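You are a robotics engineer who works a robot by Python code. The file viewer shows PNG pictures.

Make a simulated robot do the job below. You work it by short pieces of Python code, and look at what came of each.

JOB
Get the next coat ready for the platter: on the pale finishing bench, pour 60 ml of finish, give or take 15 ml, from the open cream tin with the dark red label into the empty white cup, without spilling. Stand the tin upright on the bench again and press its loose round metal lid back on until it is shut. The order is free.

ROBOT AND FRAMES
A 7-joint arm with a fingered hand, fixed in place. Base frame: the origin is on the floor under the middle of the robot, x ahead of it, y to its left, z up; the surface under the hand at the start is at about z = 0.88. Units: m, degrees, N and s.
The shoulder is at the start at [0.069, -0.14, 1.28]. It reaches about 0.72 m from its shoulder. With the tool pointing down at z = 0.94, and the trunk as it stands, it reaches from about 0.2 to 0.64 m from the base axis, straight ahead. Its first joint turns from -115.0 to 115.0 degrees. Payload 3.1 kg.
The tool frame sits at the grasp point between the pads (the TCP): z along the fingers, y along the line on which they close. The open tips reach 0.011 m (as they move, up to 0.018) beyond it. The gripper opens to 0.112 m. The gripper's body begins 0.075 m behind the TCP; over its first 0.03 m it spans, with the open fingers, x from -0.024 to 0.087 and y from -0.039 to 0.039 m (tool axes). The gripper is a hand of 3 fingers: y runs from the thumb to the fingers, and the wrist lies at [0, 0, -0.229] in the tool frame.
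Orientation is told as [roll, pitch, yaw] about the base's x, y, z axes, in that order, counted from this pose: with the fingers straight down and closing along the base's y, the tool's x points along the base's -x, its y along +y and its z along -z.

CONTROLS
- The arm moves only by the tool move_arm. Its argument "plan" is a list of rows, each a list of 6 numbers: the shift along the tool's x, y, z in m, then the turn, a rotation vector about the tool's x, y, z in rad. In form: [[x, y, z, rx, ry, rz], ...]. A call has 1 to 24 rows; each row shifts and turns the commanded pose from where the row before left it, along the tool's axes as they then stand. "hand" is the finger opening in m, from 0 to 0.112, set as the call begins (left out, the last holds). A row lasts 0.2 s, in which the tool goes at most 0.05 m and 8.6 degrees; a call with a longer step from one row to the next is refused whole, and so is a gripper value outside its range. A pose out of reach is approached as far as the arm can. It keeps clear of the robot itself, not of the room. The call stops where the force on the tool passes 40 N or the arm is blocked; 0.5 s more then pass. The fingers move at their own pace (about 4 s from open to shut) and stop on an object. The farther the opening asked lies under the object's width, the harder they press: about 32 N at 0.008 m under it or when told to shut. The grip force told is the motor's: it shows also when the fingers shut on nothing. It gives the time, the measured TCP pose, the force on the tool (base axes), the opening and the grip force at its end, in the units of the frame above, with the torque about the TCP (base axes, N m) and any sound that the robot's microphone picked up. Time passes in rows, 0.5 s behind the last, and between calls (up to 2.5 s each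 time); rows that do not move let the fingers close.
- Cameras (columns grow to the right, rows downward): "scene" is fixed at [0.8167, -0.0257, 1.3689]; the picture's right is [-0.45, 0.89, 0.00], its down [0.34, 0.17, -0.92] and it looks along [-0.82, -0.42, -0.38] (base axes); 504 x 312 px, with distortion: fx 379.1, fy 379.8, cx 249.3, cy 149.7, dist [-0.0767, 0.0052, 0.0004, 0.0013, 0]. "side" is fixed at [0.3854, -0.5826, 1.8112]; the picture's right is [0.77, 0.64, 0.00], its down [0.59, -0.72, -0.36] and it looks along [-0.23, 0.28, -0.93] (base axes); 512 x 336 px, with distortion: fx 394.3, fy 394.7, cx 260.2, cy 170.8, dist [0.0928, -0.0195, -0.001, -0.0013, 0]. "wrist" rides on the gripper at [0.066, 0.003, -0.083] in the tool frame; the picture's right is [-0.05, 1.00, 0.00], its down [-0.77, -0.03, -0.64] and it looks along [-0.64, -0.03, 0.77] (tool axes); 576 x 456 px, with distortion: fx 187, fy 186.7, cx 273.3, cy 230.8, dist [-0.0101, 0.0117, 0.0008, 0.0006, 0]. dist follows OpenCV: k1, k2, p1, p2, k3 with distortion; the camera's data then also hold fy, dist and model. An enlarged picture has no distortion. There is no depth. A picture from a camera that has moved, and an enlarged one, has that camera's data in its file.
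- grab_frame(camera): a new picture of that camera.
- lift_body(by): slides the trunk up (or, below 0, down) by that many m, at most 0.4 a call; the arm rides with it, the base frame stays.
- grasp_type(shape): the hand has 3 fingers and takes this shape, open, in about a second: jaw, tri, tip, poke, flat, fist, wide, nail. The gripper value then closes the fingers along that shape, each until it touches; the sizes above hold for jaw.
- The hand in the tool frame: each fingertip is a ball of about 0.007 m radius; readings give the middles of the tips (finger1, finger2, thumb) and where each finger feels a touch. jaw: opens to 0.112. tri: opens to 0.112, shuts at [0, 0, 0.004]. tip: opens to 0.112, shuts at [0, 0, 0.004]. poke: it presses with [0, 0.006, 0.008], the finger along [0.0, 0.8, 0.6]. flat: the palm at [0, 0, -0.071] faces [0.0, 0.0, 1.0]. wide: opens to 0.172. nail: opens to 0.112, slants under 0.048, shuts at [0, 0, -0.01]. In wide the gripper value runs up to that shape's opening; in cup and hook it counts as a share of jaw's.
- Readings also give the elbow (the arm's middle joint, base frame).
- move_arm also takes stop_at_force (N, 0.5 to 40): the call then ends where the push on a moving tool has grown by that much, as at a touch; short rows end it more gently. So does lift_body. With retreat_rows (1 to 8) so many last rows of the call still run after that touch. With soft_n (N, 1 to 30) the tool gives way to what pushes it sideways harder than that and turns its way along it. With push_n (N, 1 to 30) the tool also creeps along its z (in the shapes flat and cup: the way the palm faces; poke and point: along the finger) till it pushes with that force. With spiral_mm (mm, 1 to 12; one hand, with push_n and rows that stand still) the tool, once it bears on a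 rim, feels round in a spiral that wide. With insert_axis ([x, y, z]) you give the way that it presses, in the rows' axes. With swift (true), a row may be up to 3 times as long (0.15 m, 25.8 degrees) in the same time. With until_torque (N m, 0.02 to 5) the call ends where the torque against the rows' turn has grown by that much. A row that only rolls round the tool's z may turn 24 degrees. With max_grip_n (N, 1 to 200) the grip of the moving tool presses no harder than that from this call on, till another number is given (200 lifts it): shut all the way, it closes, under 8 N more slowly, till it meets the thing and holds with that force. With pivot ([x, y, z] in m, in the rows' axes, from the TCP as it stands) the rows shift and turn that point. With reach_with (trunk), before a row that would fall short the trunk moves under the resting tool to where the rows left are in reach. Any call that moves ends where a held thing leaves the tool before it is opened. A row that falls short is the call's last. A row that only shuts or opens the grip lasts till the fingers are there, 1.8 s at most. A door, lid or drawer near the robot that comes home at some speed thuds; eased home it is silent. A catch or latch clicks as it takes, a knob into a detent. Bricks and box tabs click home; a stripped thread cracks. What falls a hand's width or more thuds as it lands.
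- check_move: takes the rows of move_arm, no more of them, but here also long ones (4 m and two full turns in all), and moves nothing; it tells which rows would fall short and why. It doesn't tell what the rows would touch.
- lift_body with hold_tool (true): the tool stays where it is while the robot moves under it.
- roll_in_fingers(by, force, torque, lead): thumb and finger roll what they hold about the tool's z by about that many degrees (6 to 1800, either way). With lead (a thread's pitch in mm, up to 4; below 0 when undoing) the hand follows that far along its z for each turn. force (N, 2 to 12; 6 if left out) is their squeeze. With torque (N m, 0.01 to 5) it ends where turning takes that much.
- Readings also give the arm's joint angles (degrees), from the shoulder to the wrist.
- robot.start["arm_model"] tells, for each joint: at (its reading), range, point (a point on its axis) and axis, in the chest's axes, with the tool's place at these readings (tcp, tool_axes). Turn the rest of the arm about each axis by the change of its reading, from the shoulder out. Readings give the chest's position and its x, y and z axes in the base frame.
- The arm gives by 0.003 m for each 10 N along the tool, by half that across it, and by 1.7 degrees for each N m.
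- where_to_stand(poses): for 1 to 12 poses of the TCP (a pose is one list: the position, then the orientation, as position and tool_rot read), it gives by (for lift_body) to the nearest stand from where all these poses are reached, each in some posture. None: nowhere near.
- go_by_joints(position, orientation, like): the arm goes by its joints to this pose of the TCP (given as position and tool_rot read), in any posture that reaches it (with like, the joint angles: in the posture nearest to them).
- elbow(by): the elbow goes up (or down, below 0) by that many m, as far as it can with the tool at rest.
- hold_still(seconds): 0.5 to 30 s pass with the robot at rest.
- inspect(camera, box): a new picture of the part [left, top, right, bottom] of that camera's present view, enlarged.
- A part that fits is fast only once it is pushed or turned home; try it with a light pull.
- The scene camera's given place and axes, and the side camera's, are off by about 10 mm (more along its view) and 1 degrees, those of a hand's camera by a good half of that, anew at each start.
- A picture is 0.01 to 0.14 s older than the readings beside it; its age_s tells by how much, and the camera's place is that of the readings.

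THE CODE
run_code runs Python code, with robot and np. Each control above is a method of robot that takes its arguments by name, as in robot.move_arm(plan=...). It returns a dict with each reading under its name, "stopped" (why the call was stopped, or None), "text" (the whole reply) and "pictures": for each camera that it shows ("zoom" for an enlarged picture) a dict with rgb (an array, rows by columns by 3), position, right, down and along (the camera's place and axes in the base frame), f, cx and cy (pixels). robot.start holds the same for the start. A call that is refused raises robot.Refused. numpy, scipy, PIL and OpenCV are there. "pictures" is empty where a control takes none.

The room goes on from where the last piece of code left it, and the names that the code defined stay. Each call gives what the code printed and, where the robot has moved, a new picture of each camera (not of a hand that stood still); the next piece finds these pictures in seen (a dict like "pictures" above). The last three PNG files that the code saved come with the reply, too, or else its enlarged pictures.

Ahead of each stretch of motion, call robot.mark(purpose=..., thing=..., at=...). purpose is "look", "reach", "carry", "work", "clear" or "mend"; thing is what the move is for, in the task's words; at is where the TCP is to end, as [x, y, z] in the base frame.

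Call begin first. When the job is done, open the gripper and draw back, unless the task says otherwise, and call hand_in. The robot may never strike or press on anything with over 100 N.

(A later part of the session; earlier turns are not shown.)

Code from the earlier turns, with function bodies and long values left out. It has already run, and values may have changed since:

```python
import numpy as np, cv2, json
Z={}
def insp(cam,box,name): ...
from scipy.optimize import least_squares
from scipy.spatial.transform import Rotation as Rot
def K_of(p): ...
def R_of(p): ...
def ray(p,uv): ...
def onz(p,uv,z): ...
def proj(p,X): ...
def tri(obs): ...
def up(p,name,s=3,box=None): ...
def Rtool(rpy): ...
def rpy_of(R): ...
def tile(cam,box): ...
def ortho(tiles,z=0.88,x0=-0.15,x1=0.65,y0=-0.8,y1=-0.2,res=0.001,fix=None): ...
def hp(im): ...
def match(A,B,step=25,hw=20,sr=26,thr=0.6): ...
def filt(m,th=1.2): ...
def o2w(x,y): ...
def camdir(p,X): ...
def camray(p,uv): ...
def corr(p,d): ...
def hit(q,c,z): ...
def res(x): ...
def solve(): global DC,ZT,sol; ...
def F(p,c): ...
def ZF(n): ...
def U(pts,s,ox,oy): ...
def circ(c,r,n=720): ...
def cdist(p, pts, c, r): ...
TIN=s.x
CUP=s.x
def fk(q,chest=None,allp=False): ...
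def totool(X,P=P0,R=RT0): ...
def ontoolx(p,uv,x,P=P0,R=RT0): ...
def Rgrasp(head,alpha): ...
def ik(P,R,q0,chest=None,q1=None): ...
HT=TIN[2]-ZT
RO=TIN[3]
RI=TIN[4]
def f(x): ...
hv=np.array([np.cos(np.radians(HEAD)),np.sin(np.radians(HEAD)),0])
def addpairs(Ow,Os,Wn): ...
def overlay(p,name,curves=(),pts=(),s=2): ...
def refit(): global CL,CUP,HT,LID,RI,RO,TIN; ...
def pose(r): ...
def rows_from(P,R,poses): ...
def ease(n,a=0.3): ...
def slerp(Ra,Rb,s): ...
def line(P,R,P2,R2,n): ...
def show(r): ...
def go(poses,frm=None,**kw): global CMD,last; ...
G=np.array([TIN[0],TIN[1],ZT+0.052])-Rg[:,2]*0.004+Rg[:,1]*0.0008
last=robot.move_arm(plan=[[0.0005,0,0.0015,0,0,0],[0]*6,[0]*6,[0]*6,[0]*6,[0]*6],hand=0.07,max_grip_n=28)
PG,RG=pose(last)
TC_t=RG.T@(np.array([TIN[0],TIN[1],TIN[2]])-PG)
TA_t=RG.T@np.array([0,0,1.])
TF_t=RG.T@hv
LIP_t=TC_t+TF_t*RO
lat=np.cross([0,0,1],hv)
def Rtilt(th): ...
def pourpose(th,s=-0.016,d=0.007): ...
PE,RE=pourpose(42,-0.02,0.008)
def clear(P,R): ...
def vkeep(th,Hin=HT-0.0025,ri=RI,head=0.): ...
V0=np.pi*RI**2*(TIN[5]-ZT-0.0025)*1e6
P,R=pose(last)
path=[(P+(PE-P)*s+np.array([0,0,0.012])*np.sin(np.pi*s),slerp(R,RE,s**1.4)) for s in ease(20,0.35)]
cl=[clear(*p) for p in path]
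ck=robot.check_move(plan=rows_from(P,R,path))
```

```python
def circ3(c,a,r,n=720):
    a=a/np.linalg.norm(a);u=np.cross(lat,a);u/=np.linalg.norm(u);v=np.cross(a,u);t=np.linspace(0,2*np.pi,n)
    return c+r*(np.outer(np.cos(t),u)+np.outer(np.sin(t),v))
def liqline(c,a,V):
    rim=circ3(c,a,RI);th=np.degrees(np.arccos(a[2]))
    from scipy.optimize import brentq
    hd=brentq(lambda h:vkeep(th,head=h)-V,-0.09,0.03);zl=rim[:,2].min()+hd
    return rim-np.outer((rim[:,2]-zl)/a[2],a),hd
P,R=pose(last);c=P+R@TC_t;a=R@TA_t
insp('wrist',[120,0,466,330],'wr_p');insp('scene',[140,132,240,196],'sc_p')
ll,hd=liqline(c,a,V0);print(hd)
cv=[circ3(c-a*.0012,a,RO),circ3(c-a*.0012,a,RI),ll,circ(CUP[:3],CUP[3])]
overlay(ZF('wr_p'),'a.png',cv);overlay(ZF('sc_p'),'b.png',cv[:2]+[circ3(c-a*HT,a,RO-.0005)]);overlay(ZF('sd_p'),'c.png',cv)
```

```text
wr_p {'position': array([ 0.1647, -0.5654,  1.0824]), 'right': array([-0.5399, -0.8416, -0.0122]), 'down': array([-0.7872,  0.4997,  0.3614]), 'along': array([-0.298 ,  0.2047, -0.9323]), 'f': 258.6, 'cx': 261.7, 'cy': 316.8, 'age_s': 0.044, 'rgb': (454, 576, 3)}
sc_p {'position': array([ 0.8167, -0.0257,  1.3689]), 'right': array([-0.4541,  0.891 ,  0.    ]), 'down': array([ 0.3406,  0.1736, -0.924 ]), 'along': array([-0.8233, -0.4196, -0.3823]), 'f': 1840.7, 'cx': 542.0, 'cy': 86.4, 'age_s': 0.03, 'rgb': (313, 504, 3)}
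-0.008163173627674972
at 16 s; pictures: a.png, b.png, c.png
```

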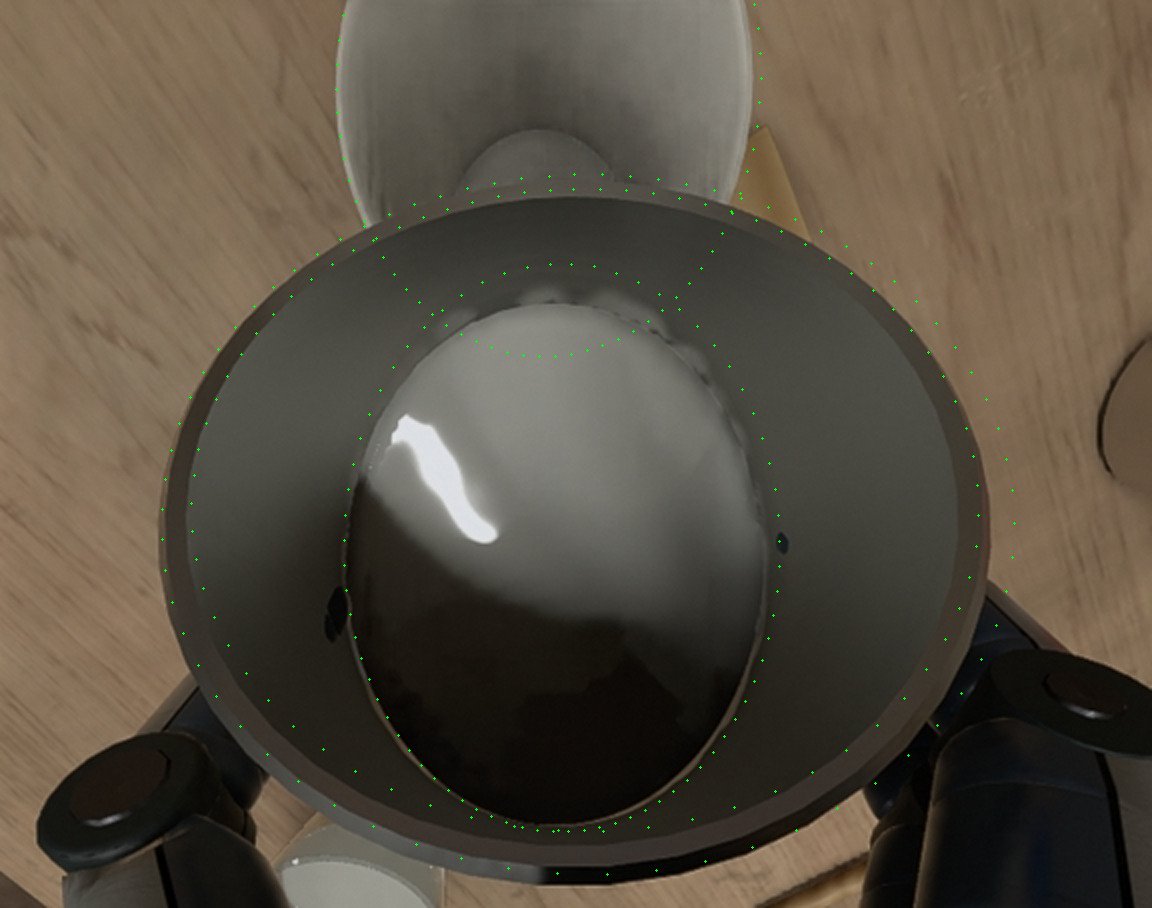

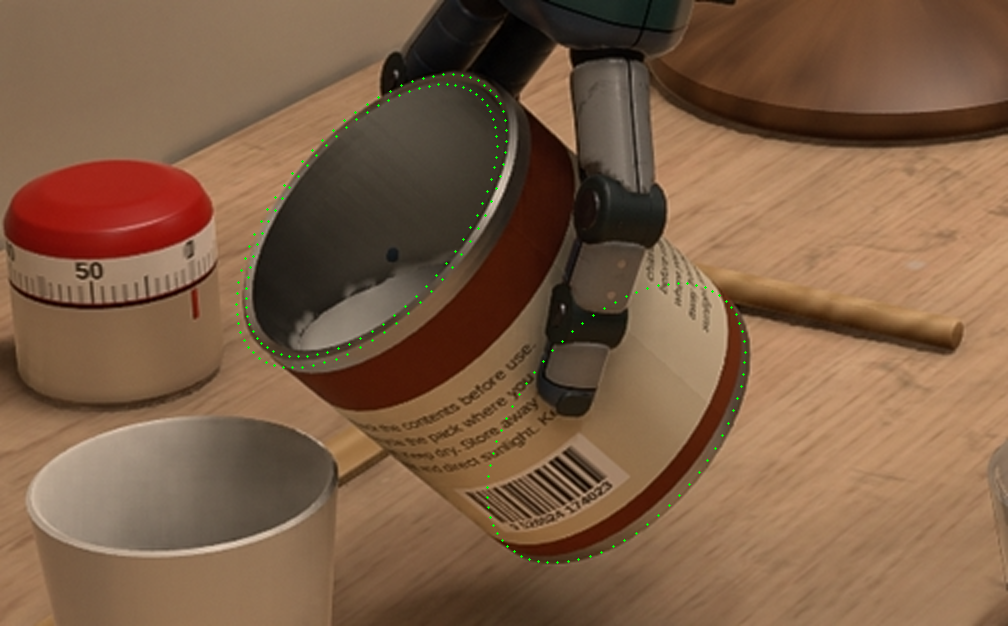

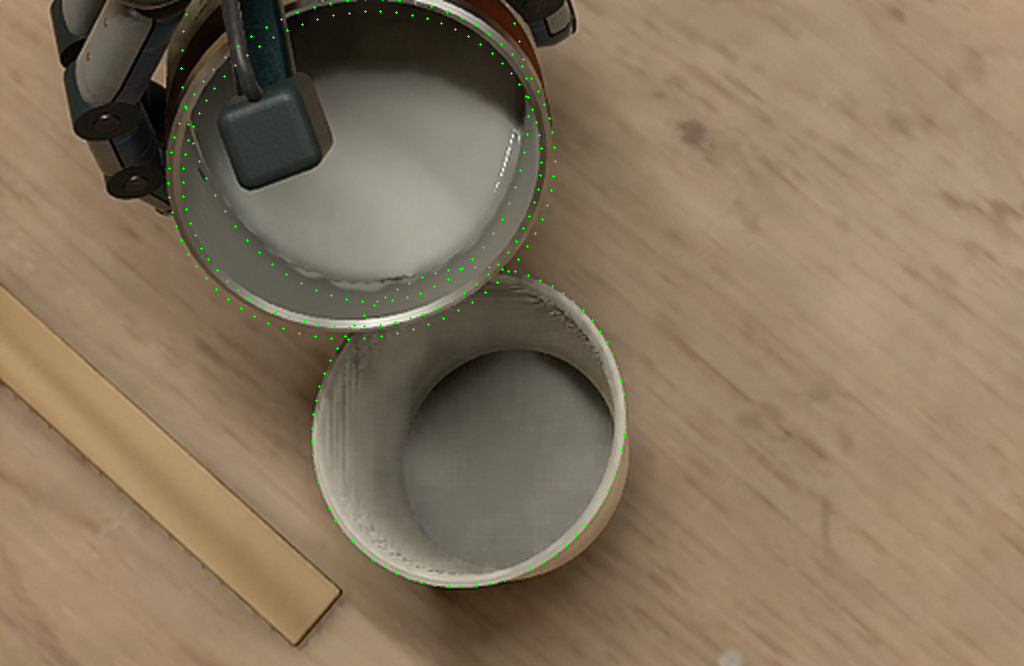

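```python
from scipy.ndimage import map_coordinates
def snap(p,C,w=6,n=90,sign=0,thr=2.0):
    im=cv2.GaussianBlur(np.asarray(p['rgb']).astype(np.float32),(0,0),0.7);uv=proj(p,C);out=[]
    tg=np.gradient(uv,axis=0);ts=np.arange(-w,w+.01,.25);cen=uv.mean(0)
    for i in np.linspace(1,len(uv)-2,n).astype(int):
        nn=np.array([tg[i,1],-tg[i,0]]);nn/=np.linalg.norm(nn)
        if nn@(uv[i]-cen)<0: nn=-nn
        q=uv[i]+np.outer(ts,nn)
        if q.min()<1 or q[:,0].max()>im.shape[1]-2 or q[:,1].max()>im.shape[0]-2: continue
        pr=np.array([map_coordinates(im[...,k],[q[:,1],q[:,0]],order=3) for k in range(3)]);g=np.gradient(pr,axis=1)*4
        m=np.linalg.norm(g,axis=0)/1.73 if sign==0 else sign*g.mean(0)
        j=m.argmax()
        if m[j]>thr and 0<j<len(ts)-1: out.append(q[j])
    return np.array(out)
def curve_d(p,pts,C):
    uv=proj(p,C);d=pts[:,None]-uv[None];j=np.clip(np.linalg.norm(d,axis=2).argmin(1),1,len(uv)-2)
    t=uv[j+1]-uv[j-1];t/=np.linalg.norm(t,axis=1)[:,None];e=pts-uv[j];return e[:,0]*t[:,1]-e[:,1]*t[:,0]
# reference: upright in the hand
pg=ZF('wr_g')
g_in=np.array([(39,245),(60,160),(130,82),(200,51),(280,41),(370,54),(450,103),(502,175),(516,240),(490,330),(420,398),(285,434),(160,410),(70,335)],float)
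g_liq=np.array([(138,315),(160,243),(210,202),(272,189),(335,205),(383,250),(399,310),(380,378),(160,380)],float)
def lq(c,a,zl):
    rim=circ3(c,a,RI);return rim-np.outer((rim[:,2]-zl)/a[2],a)
zz=np.array([0,0,1.])
x=np.r_[TIN[:3],TIN[5]]
for it in range(2):
    s=least_squares(lambda x:np.r_[curve_d(pg,g_in,circ3(x[:3]-zz*.0012,zz,RI)),curve_d(pg,g_liq,lq(x[:3],zz,x[3]))],x,x_scale=.01,loss='cauchy');x=s.x
    g_in=snap(pg,circ3(x[:3]-zz*.0012,zz,RI),3);g_liq=snap(pg,lq(x[:3],zz,x[3]),3)
print('ref',x,x[:3]-TIN[:3],'headroom',x[2]-x[3],np.median(abs(s.fun)));TCw=RG.T@(x[:3]-PG)
def fit_tin(p,r,x0,liq=None,zl=None):
    P,R=pose(r)
    def geo(x):
        D=Rot.from_rotvec(lat*x[0]+hv*x[1]).as_matrix();piv=P+R@[0,0,0.003]
        return piv+D@(P+R@TCw-piv)+x[2:5],D@R@TA_t
    x=np.array(x0,float)
    for w in (5,3):
        c,a=geo(x);pi=snap(p,circ3(c-a*.0012,a,RI),w)
        if liq is None or w==3: liq=snap(p,lq(c,a,x[5]),w)
        def f(x):
            c,a=geo(x);return np.r_[curve_d(p,pi,circ3(c-a*.0012,a,RI)),curve_d(p,liq,lq(c,a,x[5])),x[2:5]/0.001]
        s=least_squares(f,x,x_scale=.01,loss='cauchy');x=s.x
    c,a=geo(x);th=np.degrees(np.arccos(a[2]));hd=x[5]-circ3(c,a,RI)[:,2].min()
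    print('slip deg',np.degrees(x[:2]).round(2),'mm',(x[2:5]*1000).round(1),'tilt %.2f head mm %.1f V %.1f'%(th,hd*1000,vkeep(th,head=hd)),'res',np.median(abs(s.fun)).round(2))
    return x,c,a
liq=U([(347,560),(365,445),(430,350),(500,311),(560,303),(640,325),(720,410),(762,520),(765,600),(735,720),(650,808),(560,826),(460,795),(375,690)],2,0,0)
XT,c,a=fit_tin(ZF('wr_p'),last,[-0.045,0,0,0,0,0.975],liq)
overlay(ZF('wr_p'),'a.png',[circ3(c-a*.0012,a,RI),lq(c,a,XT[5])])
wn=robot.grab_frame(camera='wrist');print(wn['text'])
fit_tin(F(seen['wrist'],'wrist'),last,XT);fit_tin(F(wn['pictures']['wrist'],'wrist'),last,XT);
```

```text
ref [ 0.0214 -0.5094  0.9788  0.9312] [ 0.0019  0.0021 -0.0011] headroom 0.04760289805980267 0.1936279954960307
slip deg [-2.33 -1.22] mm [ 0.3 -0.5  1.4] tilt 39.39 head mm -14.2 V 226.6 res 0.47
taken
slip deg [-2.29 -2.1 ] mm [ 0.3 -1.1  2.1] tilt 39.46 head mm -15.1 V 220.5 res 0.51
slip deg [-2.25 -2.13] mm [ 0.2 -0.9  2.1] tilt 39.50 head mm -15.0 V 220.8 res 0.49
at 18 s; pictures: a.png
```

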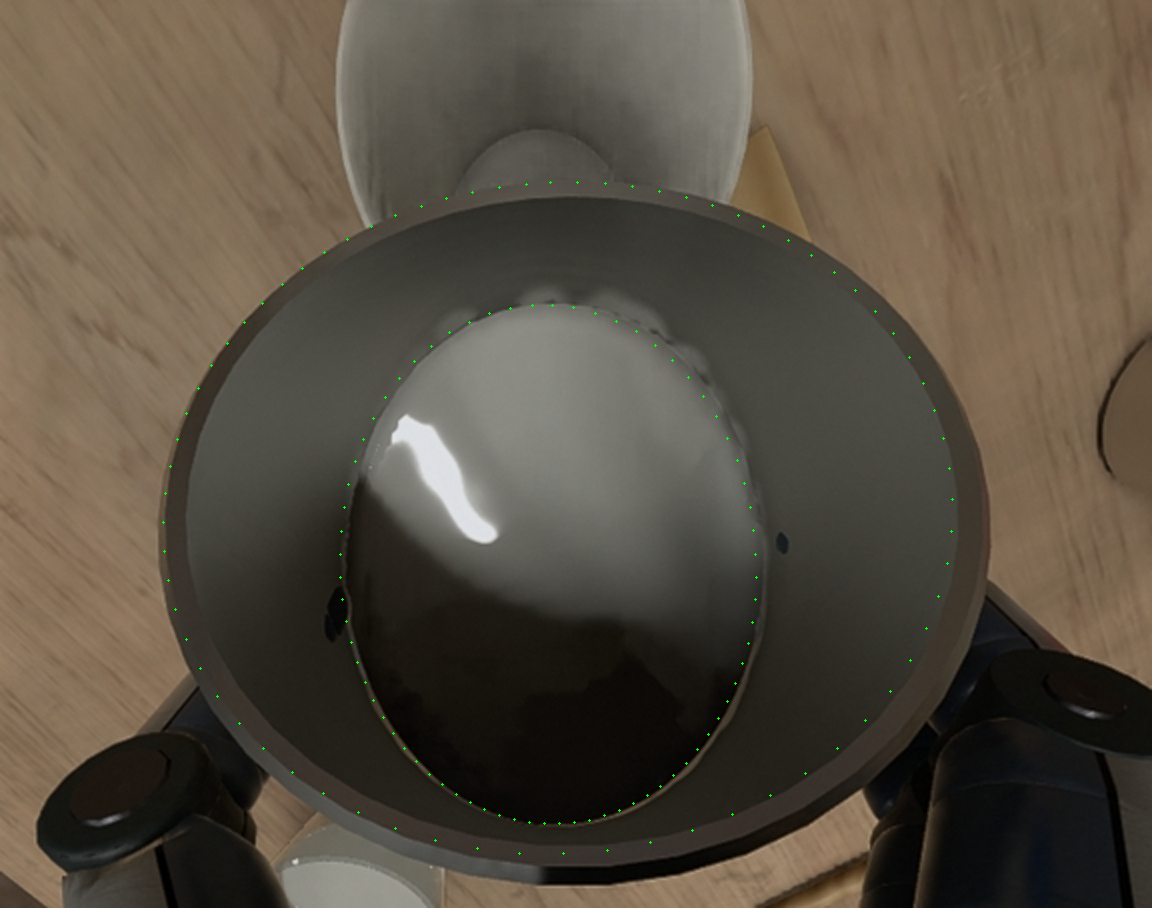

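```python
def fit_tin(p,r,x0,liq=None,pi=None,ws=(3,2),useliq=True):
    P,R=pose(r)
    def geo(x):
        D=Rot.from_rotvec(lat*x[0]+(R@TF_t)*x[1]).as_matrix();piv=P+R@[0,0,0.003]
        return piv+D@(P+R@TCw-piv)+R@x[2:5],D@R@TA_t
    x=np.array(x0,float)
    for k,w in enumerate(ws):
        c,a=geo(x)
        if pi is None or k>0: pi=snap(p,circ3(c-a*.0012,a,RI),w)
        if useliq and (liq is None or k>0): liq=snap(p,lq(c,a,x[5]),w)
        def f(x):
            c,a=geo(x);return np.r_[curve_d(p,pi,circ3(c-a*.0012,a,RI)),curve_d(p,liq,lq(c,a,x[5])) if useliq else [],x[2:5]/0.0005]
        s=least_squares(f,x,x_scale=.01,loss='soft_l1');x=s.x
    c,a=geo(x);th=np.degrees(np.arccos(a[2]));hd=x[5]-circ3(c,a,RI)[:,2].min()
    print('slip deg',np.degrees(x[:2]).round(2),'mm',(x[2:5]*1000).round(1),'tilt %.2f head mm %.1f V %.1f'%(th,hd*1000,vkeep(th,head=hd)),'res',np.median(abs(s.fun)).round(2))
    return x,c,a
pi=U([(187,520),(215,400),(300,290),(430,216),(570,197),(720,221),(850,300),(935,415),(959,520),(930,650),(840,775),(720,845),(580,867),(430,843),(300,765),(215,650)],2,0,0)
XT,c,a=fit_tin(ZF('wr_p'),last,[-0.03,0,0,0,0,0.975],liq,pi)
overlay(ZF('wr_p'),'a.png',[circ3(c-a*.0012,a,RI),lq(c,a,XT[5])])
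lip=circ3(c,a,RO);lip=lip[lip[:,2].argmin()];d=lip-CUP[:3];print('lip s,lat,h',d@hv,d@lat,d[2])
RCI=CUP[3]-0.0021
def cup_r(z): return CUP[6]+(RCI-CUP[6])*(z-CUP[5])/(CUP[2]-CUP[5])
def cup_v(z): r=cup_r(z);return np.pi*(z-CUP[5])/3*(r*r+r*CUP[6]+CUP[6]**2)*1e6
from scipy.optimize import brentq
def cup_z(v): return brentq(lambda z:cup_v(z)-v,CUP[5]-.01,CUP[2])
def cup_line(v): z=cup_z(v);return circ((CUP[0],CUP[1],z),cup_r(z))
print([(v,round((cup_z(v)-CUP[5])*1000,1)) for v in (20,45,60,75)])
```

```text
slip deg [-3.21  0.32] mm [-0.6  1.5 -0.8] tilt 38.49 head mm -13.1 V 240.4 res 0.55
lip s,lat,h -0.02049559592858306 0.0021146574778789077 0.03481193416711026
[(20, np.float64(7.9)), (45, np.float64(17.2)), (60, np.float64(22.5)), (75, np.float64(27.5))]
at 18 s; pictures: a.png
```

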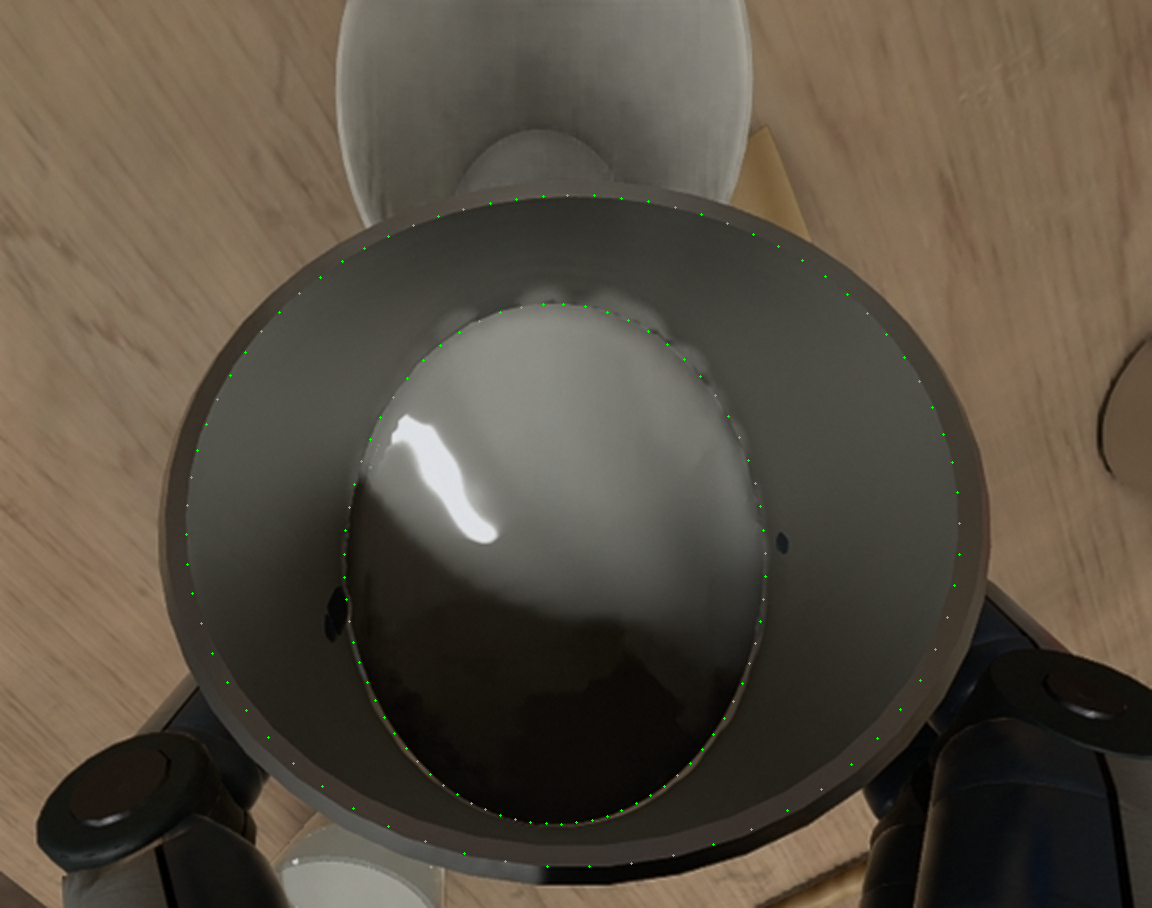

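```python
TC0,TA0,TF0=TC_t.copy(),TA_t.copy(),TF_t.copy()
lat_t=RG.T@lat;PIV=np.array([0,0,0.003])
def inhand(slip):
    D=Rot.from_rotvec(lat_t*np.radians(slip)).as_matrix()
    return PIV+D@(TC0-PIV),D@TA0,D@TF0
SLIP=-3.2
def pourpose(th,s=-0.013,d=0.007):
    c,a,f=inhand(SLIP);t=np.radians(th);h=(d+(CUP[3]+s)*np.cos(t))/np.sin(t)
    R=Rtilt(th-SLIP);return np.array([CUP[0],CUP[1],CUP[2]+h])+hv*s-R@(c+f*RO),R
def clear(P,R):
    c,a,_=inhand(SLIP);c=P+R@c;a=R@a
    pts=np.r_[circ(CUP[:3],CUP[3],90),circ((CUP[0],CUP[1],CUP[2]-.03),CUP[3]-.003,90)]
    d=pts-c;ax=d@a;rad=np.linalg.norm(d-np.outer(ax,a),axis=1)
    dc=np.hypot(np.maximum(rad-RO,0),np.maximum(np.maximum(ax,-HT-ax),0)).min()
    low=(c-a*HT)[2]-RO*np.sqrt(max(0,1-a[2]**2))-ZT
    return float(round(dc*1000,1)),float(round(low*1000,1))
P,R=pose(last);PE,RE=pourpose(54.5)
path=line(P,R,PE,RE,13)
cl=[clear(*p) for p in path];print(cl);assert min(c[0] for c in cl)>5
print(robot.check_move(plan=rows_from(P,R,path))['text'])
robot.mark(purpose='work',thing='pour 60 ml of finish from the tin into the white cup',at=PE.round(4).tolist())
go(path)
def look3():
    Z['sc_p']=tile('scene',[120,145,230,215]);Z['sd_p']=tile('side',[148,241,234,297]);Z['wr_p']=tile('wrist',[120,0,466,330])
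    for n in('sc_p','sd_p','wr_p'): up(Z[n],n+'.png',2)
look3()
```

```text
[(7.8, 28.7), (7.7, 29.1), (7.6, 29.6), (7.4, 30.5), (7.3, 31.5), (7.2, 32.6), (7.1, 33.8), (7.0, 35.0), (7.0, 36.3), (7.0, 37.5), (7.0, 38.4), (7.0, 39.0), (7.0, 39.2)]
every row is in reach
fingertips at the last pose, as now bent (base frame): [[0.125, -0.596, 0.986], [0.108, -0.586, 0.985], [0.163, -0.509, 0.987]]
clock: 20.7
position: [0.1397, -0.5518, 0.9907]
tool_rot: [-0.2, 2.2, 149.8]
wrist_force: [0.2, 0.2, -3.1]
ft_torque: [-0.02, -0.04, 0.03]
grip_width: 0.0788
grip_force: 28.1
fingertips: [[0.0102, 0.0466, 0.0046], [-0.0094, 0.0457, 0.0047], [-0.0002, -0.0487, 0.004]]
touch: [[0.0104, 0.0435, 0.005], [-0.0099, 0.0434, 0.0048], [-0.0003, -0.0436, 0.0002]]
joint angles: [73.0, 12.7, 66.4, 69.4, 2.8, 43.0, 32.5]
elbow: [0.1191, -0.3619, 1.3594]
joints allow a turn about the tool's z of: [140.0, -210.0]
chest position: [-0.0005, -0.0034, 1.2962]
err mm [-0.9 -1.5  1.1] deg [ 0.  -0.  -0.2] stopped None
at 21 s; pictures: scene, wrist, side, sc_p.png, sd_p.png, wr_p.png
```

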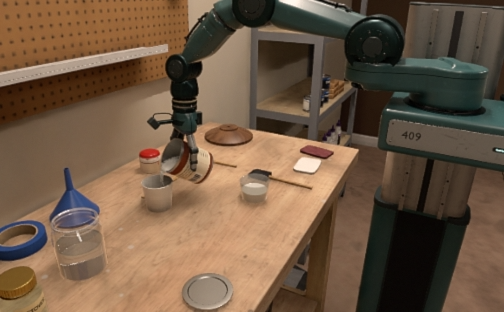

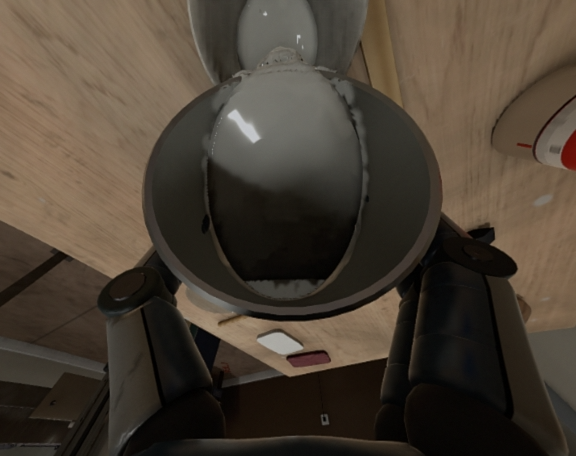

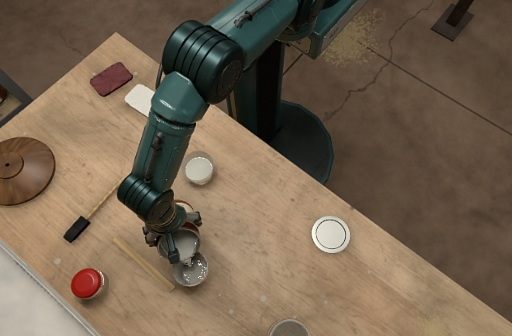

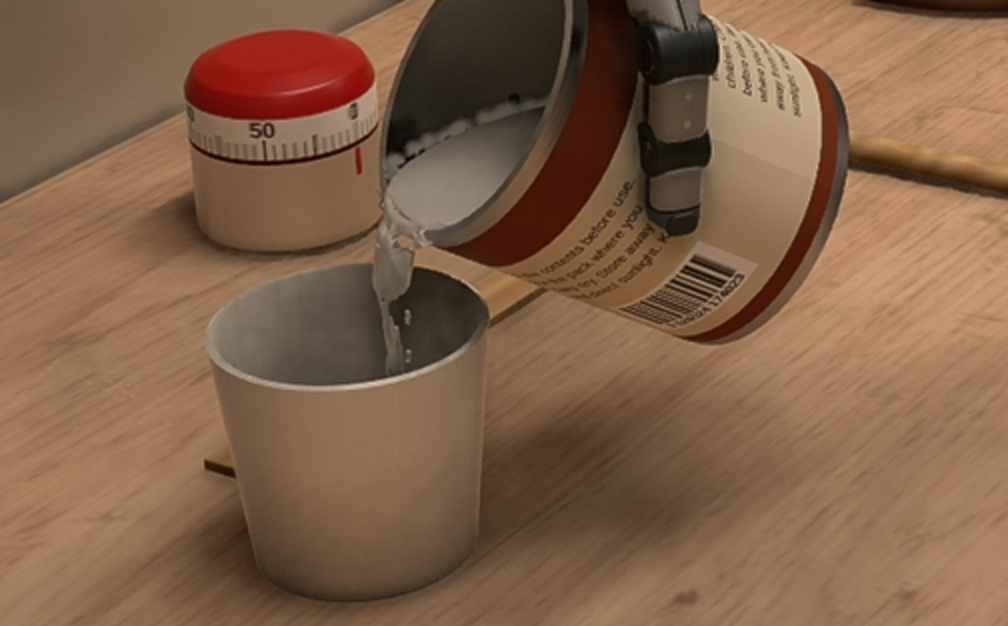

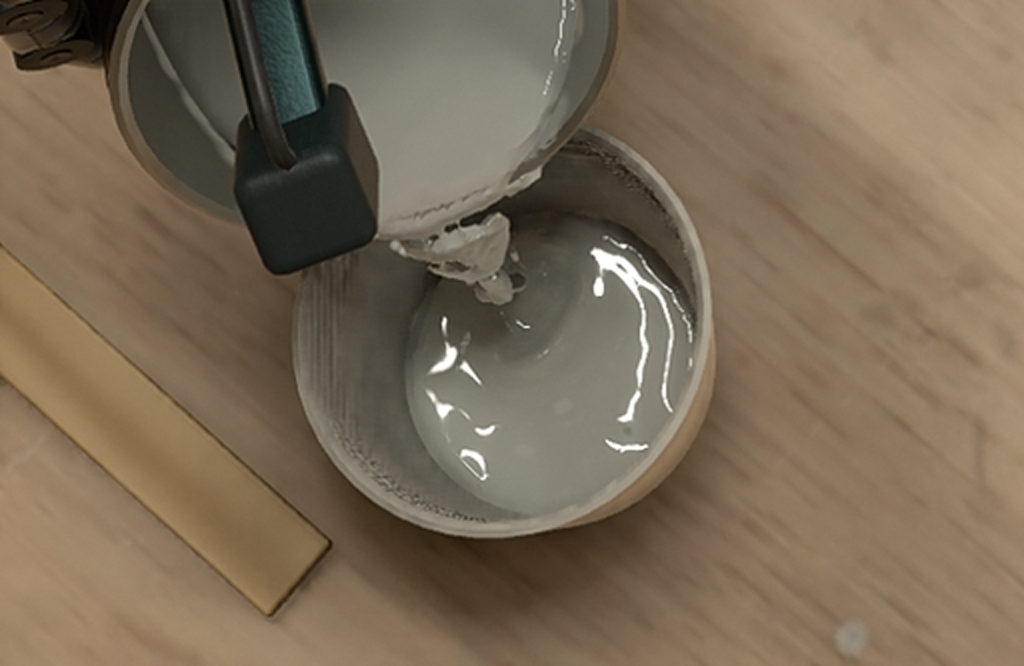

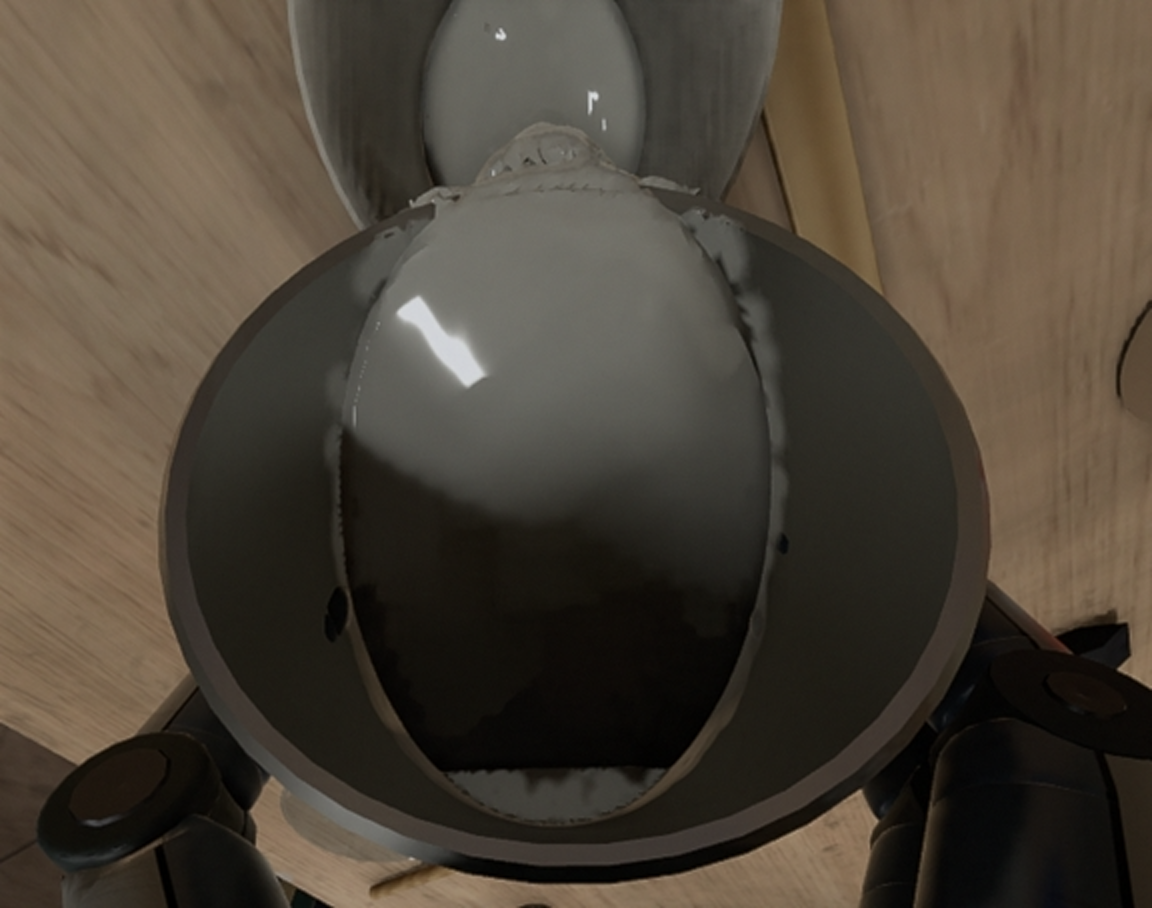

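```python
Z['sd_p']=tile('side',[148,241,234,297]);Z['wr_c']=tile('wrist',[180,0,380,120]);Z['wr_p']=tile('wrist',[120,0,466,330]);Z['sc_p']=tile('scene',[120,145,230,215])
def gauge(p,cxy=None,ang=None,vs=np.arange(0,100,1.0)):
    im=cv2.GaussianBlur(np.log(np.asarray(p['rgb']).astype(np.float32).mean(2)+5),(0,0),0.8);out=[]
    cxy=CUP[:2] if cxy is None else cxy;t=np.radians(ang)
    for v in vs:
        z=cup_z(v);r=cup_r(z);val=[]
        for dr in(-.0004,.0004):
            uv=proj(p,np.c_[cxy[0]+(r+dr)*np.cos(t),cxy[1]+(r+dr)*np.sin(t),np.full(len(t),z)])
            val.append(map_coordinates(im,[uv[:,1],uv[:,0]],order=1,cval=np.nan))
        out.append(np.nanmean(np.clip(np.abs(val[0]-val[1]),0,0.15)))
    out=np.array(out);j=out.argmax();return vs[j],out.round(3)
print('side',gauge(ZF('sd_p'),ang=np.r_[np.arange(195,290,1.),np.arange(95,130,1.)]))
print('wrist',gauge(ZF('wr_c'),ang=np.r_[np.arange(-150,-85,1.),np.arange(25,90,1.)]))
x0=XT.copy();x0[5]=0.981
XT,c,a=fit_tin(ZF('wr_p'),last,x0,ws=(4,3,2))
overlay(ZF('sd_p'),'a.png',[cup_line(60)]);overlay(ZF('wr_c'),'b.png',[cup_line(60),circ(CUP[:3],CUP[3])]);overlay(ZF('wr_p'),'c.png',[circ3(c-a*.0012,a,RI),lq(c,a,XT[5])])
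```

```text
side (np.float64(31.0), array([0.068, 0.069, 0.07 , 0.071, 0.072, 0.074, 0.076, 0.078, 0.08 , 0.082, 0.084, 0.085, 0.086, 0.087, 0.088, 0.089, 0.089, 0.09 , 0.09 , 0.09 ,
       0.088, 0.086, 0.082, 0.079, 0.076, 0.077, 0.082, 0.091, 0.1  , 0.111, 0.119, 0.122, 0.121, 0.118, 0.113, 0.105, 0.097, 0.087, 0.077, 0.066,
       0.053, 0.048, 0.047, 0.049, 0.049, 0.048, 0.046, 0.046, 0.048, 0.05 , 0.051, 0.052, 0.051, 0.05 , 0.049, 0.047, 0.046, 0.044, 0.041, 0.038,
       0.036, 0.035, 0.034, 0.032, 0.031, 0.03 , 0.029, 0.028, 0.027, 0.027, 0.026, 0.025, 0.025, 0.024, 0.024, 0.024, 0.023, 0.023, 0.023, 0.023,
       0.023, 0.022, 0.022, 0.022, 0.021, 0.02 , 0.02 , 0.019, 0.019, 0.019, 0.019, 0.019, 0.019, 0.02 , 0.02 , 0.02 , 0.021, 0.021, 0.021, 0.021],
      dtype=float32))
wrist (np.float64(21.0), array([0.036, 0.036, 0.037, 0.038, 0.04 , 0.042, 0.045, 0.049, 0.052, 0.055, 0.059, 0.063, 0.067, 0.071, 0.076, 0.079, 0.084, 0.088, 0.092, 0.095,
       0.098, 0.099, 0.097, 0.096, 0.095, 0.092, 0.087, 0.082, 0.077, 0.073, 0.069, 0.067, 0.061, 0.054, 0.051, 0.048, 0.05 , 0.049, 0.049, 0.052,
       0.058, 0.066, 0.072, 0.072, 0.071, 0.07 , 0.068, 0.064, 0.059, 0.05 , 0.037, 0.029, 0.031, 0.032, 0.031, 0.029, 0.028, 0.026, 0.024, 0.023,
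       0.022, 0.022, 0.021, 0.021, 0.021, 0.02 , 0.02 , 0.02 , 0.019, 0.019, 0.018, 0.017, 0.017, 0.017, 0.017, 0.016, 0.014, 0.012, 0.012, 0.012,
       0.012, 0.012, 0.012, 0.012, 0.013, 0.013, 0.014, 0.016, 0.017, 0.019, 0.019, 0.019, 0.018, 0.018, 0.019, 0.019, 0.018, 0.018, 0.018, 0.02 ],
      dtype=float32))
slip deg [-2.36  0.34] mm [-0.5  1.  -1.5] tilt 55.34 head mm -0.1 V 196.1 res 0.84
at 23 s; pictures: a.png, b.png, c.png
```

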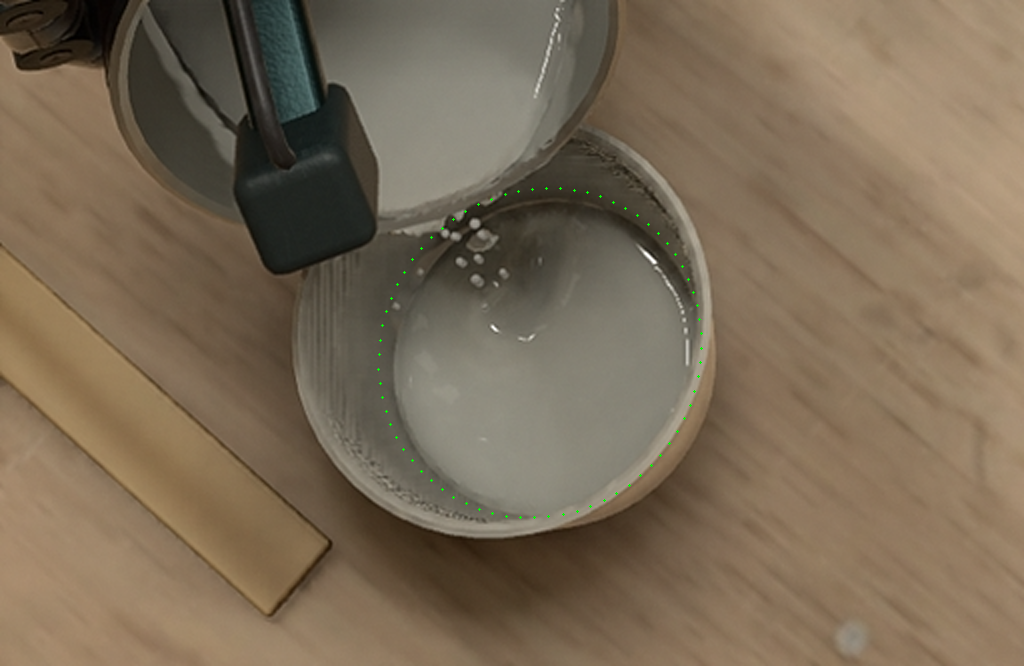

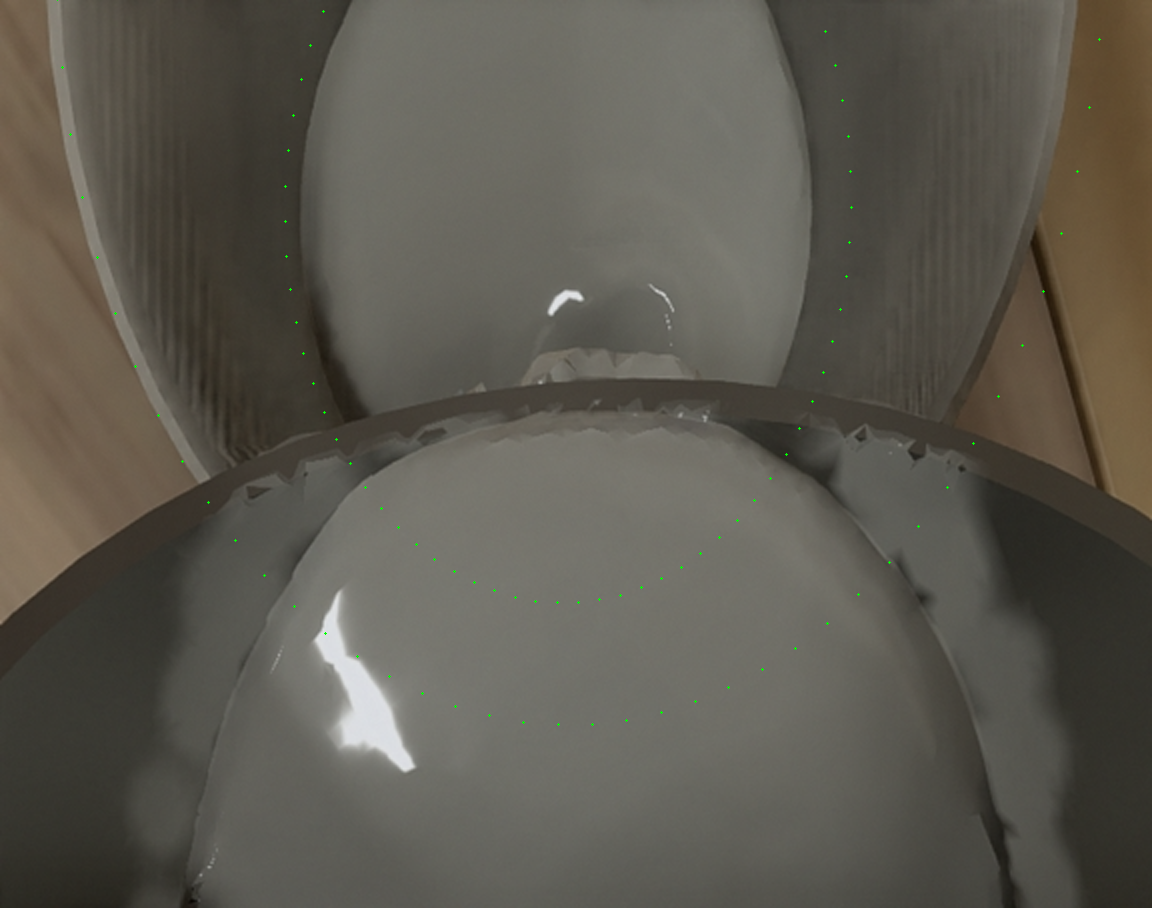

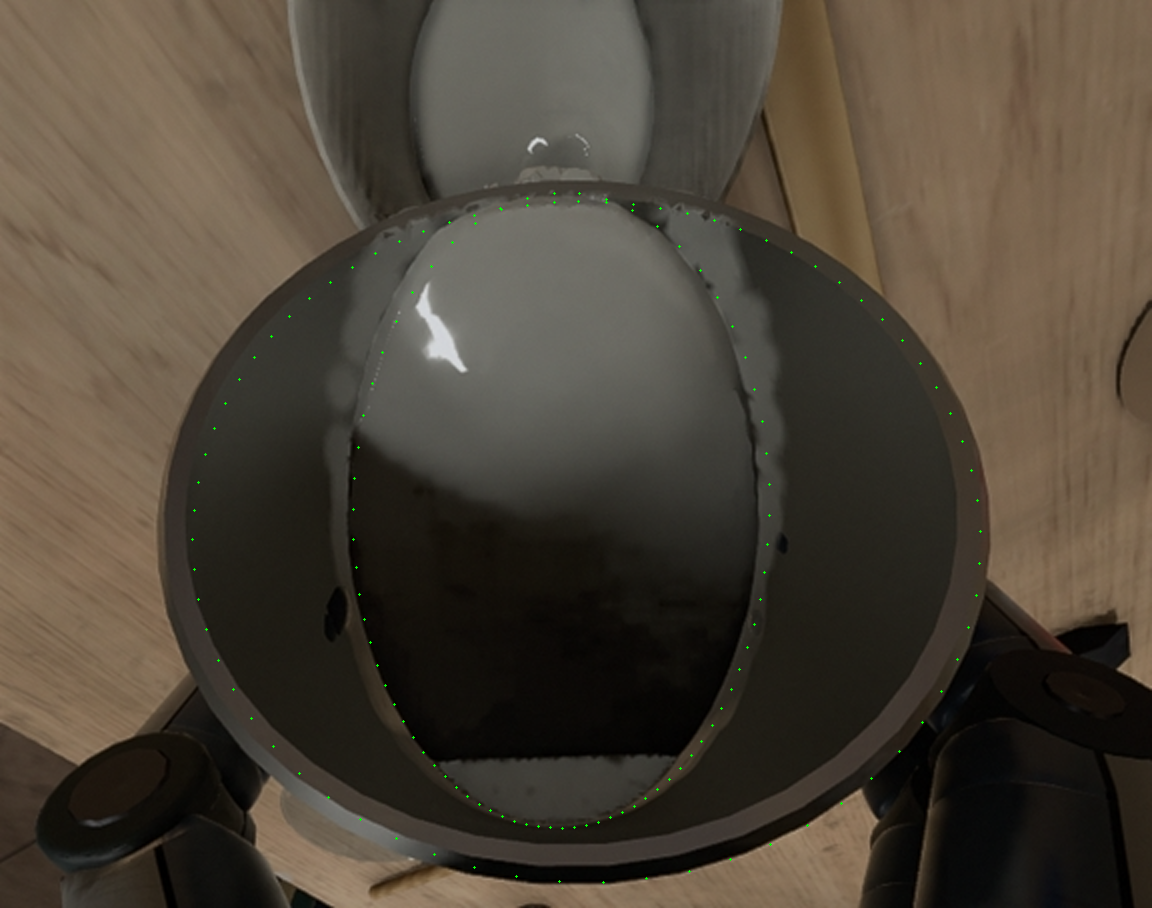

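```python
ANG=np.r_[np.arange(195,290,1.),np.arange(95,130,1.)]
p=F(tile('side',[148,241,234,297]),'side');v=gauge(p,ang=ANG)[0];print('before',v)
P,R=pose(last);PE,RE=pourpose(57.6,s=-0.010)
path=line(P,R,PE,RE,4)+[(PE,RE)]*7
print([clear(*p) for p in path[:4]]);assert 25<v<42
robot.mark(purpose='work',thing='pour 60 ml of finish from the tin into the white cup',at=PE.round(4).tolist())
go(path)
def level():
    Z['sd_p']=tile('side',[148,241,234,297]);Z['wr_c']=tile('wrist',[180,0,380,120]);Z['sc_p']=tile('scene',[120,145,230,215])
    print('side',gauge(ZF('sd_p'),ang=ANG)[0],gauge(ZF('sd_p'),ang=np.arange(195,260,1.))[0],gauge(ZF('sd_p'),ang=np.arange(110,140,1.))[0])
    print('wrist',gauge(ZF('wr_c'),ang=np.arange(-150,-85,1.))[0],gauge(ZF('wr_c'),ang=np.arange(25,90,1.))[0])
    overlay(ZF('sd_p'),'a.png',[cup_line(60)]);overlay(ZF('wr_c'),'b.png',[cup_line(60),circ(CUP[:3],CUP[3])]);up(Z['sc_p'],'c.png',2)
level()
```

```text
before 38.0
[(7.8, 40.7), (7.4, 41.7), (7.1, 42.8), (7.0, 43.2)]
clock: 28.0
position: [0.1424, -0.55, 0.9935]
tool_rot: [0.0, -1.1, 150.0]
wrist_force: [0.4, 0.1, -2.3]
mean force: [-0.4, -0.19, -2.74]
ft_torque: [-0.02, -0.01, -0.01]
grip_width: 0.0787
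grip_force: 28.1
fingertips: [[0.0102, 0.0466, 0.0046], [-0.0094, 0.0457, 0.0047], [-0.0002, -0.0487, 0.004]]
touch: [[0.0104, 0.0433, 0.0049], [-0.0102, 0.0415, 0.0055], [-0.0001, -0.0428, -0.0001]]
joint angles: [72.3, 11.7, 68.1, 65.0, -1.1, 47.5, 36.8]
elbow: [0.1269, -0.3609, 1.355]
joints allow a turn about the tool's z of: [140.0, -220.0]
chest position: [-0.0004, -0.0034, 1.2962]
err mm [-1.4  2.2  1. ] deg [-0.07  0.27  0.  ] stopped None
side 54.0 54.0 56.0
wrist 50.0 57.0
at 28 s; pictures: scene, wrist, side, a.png, b.png, c.png
```

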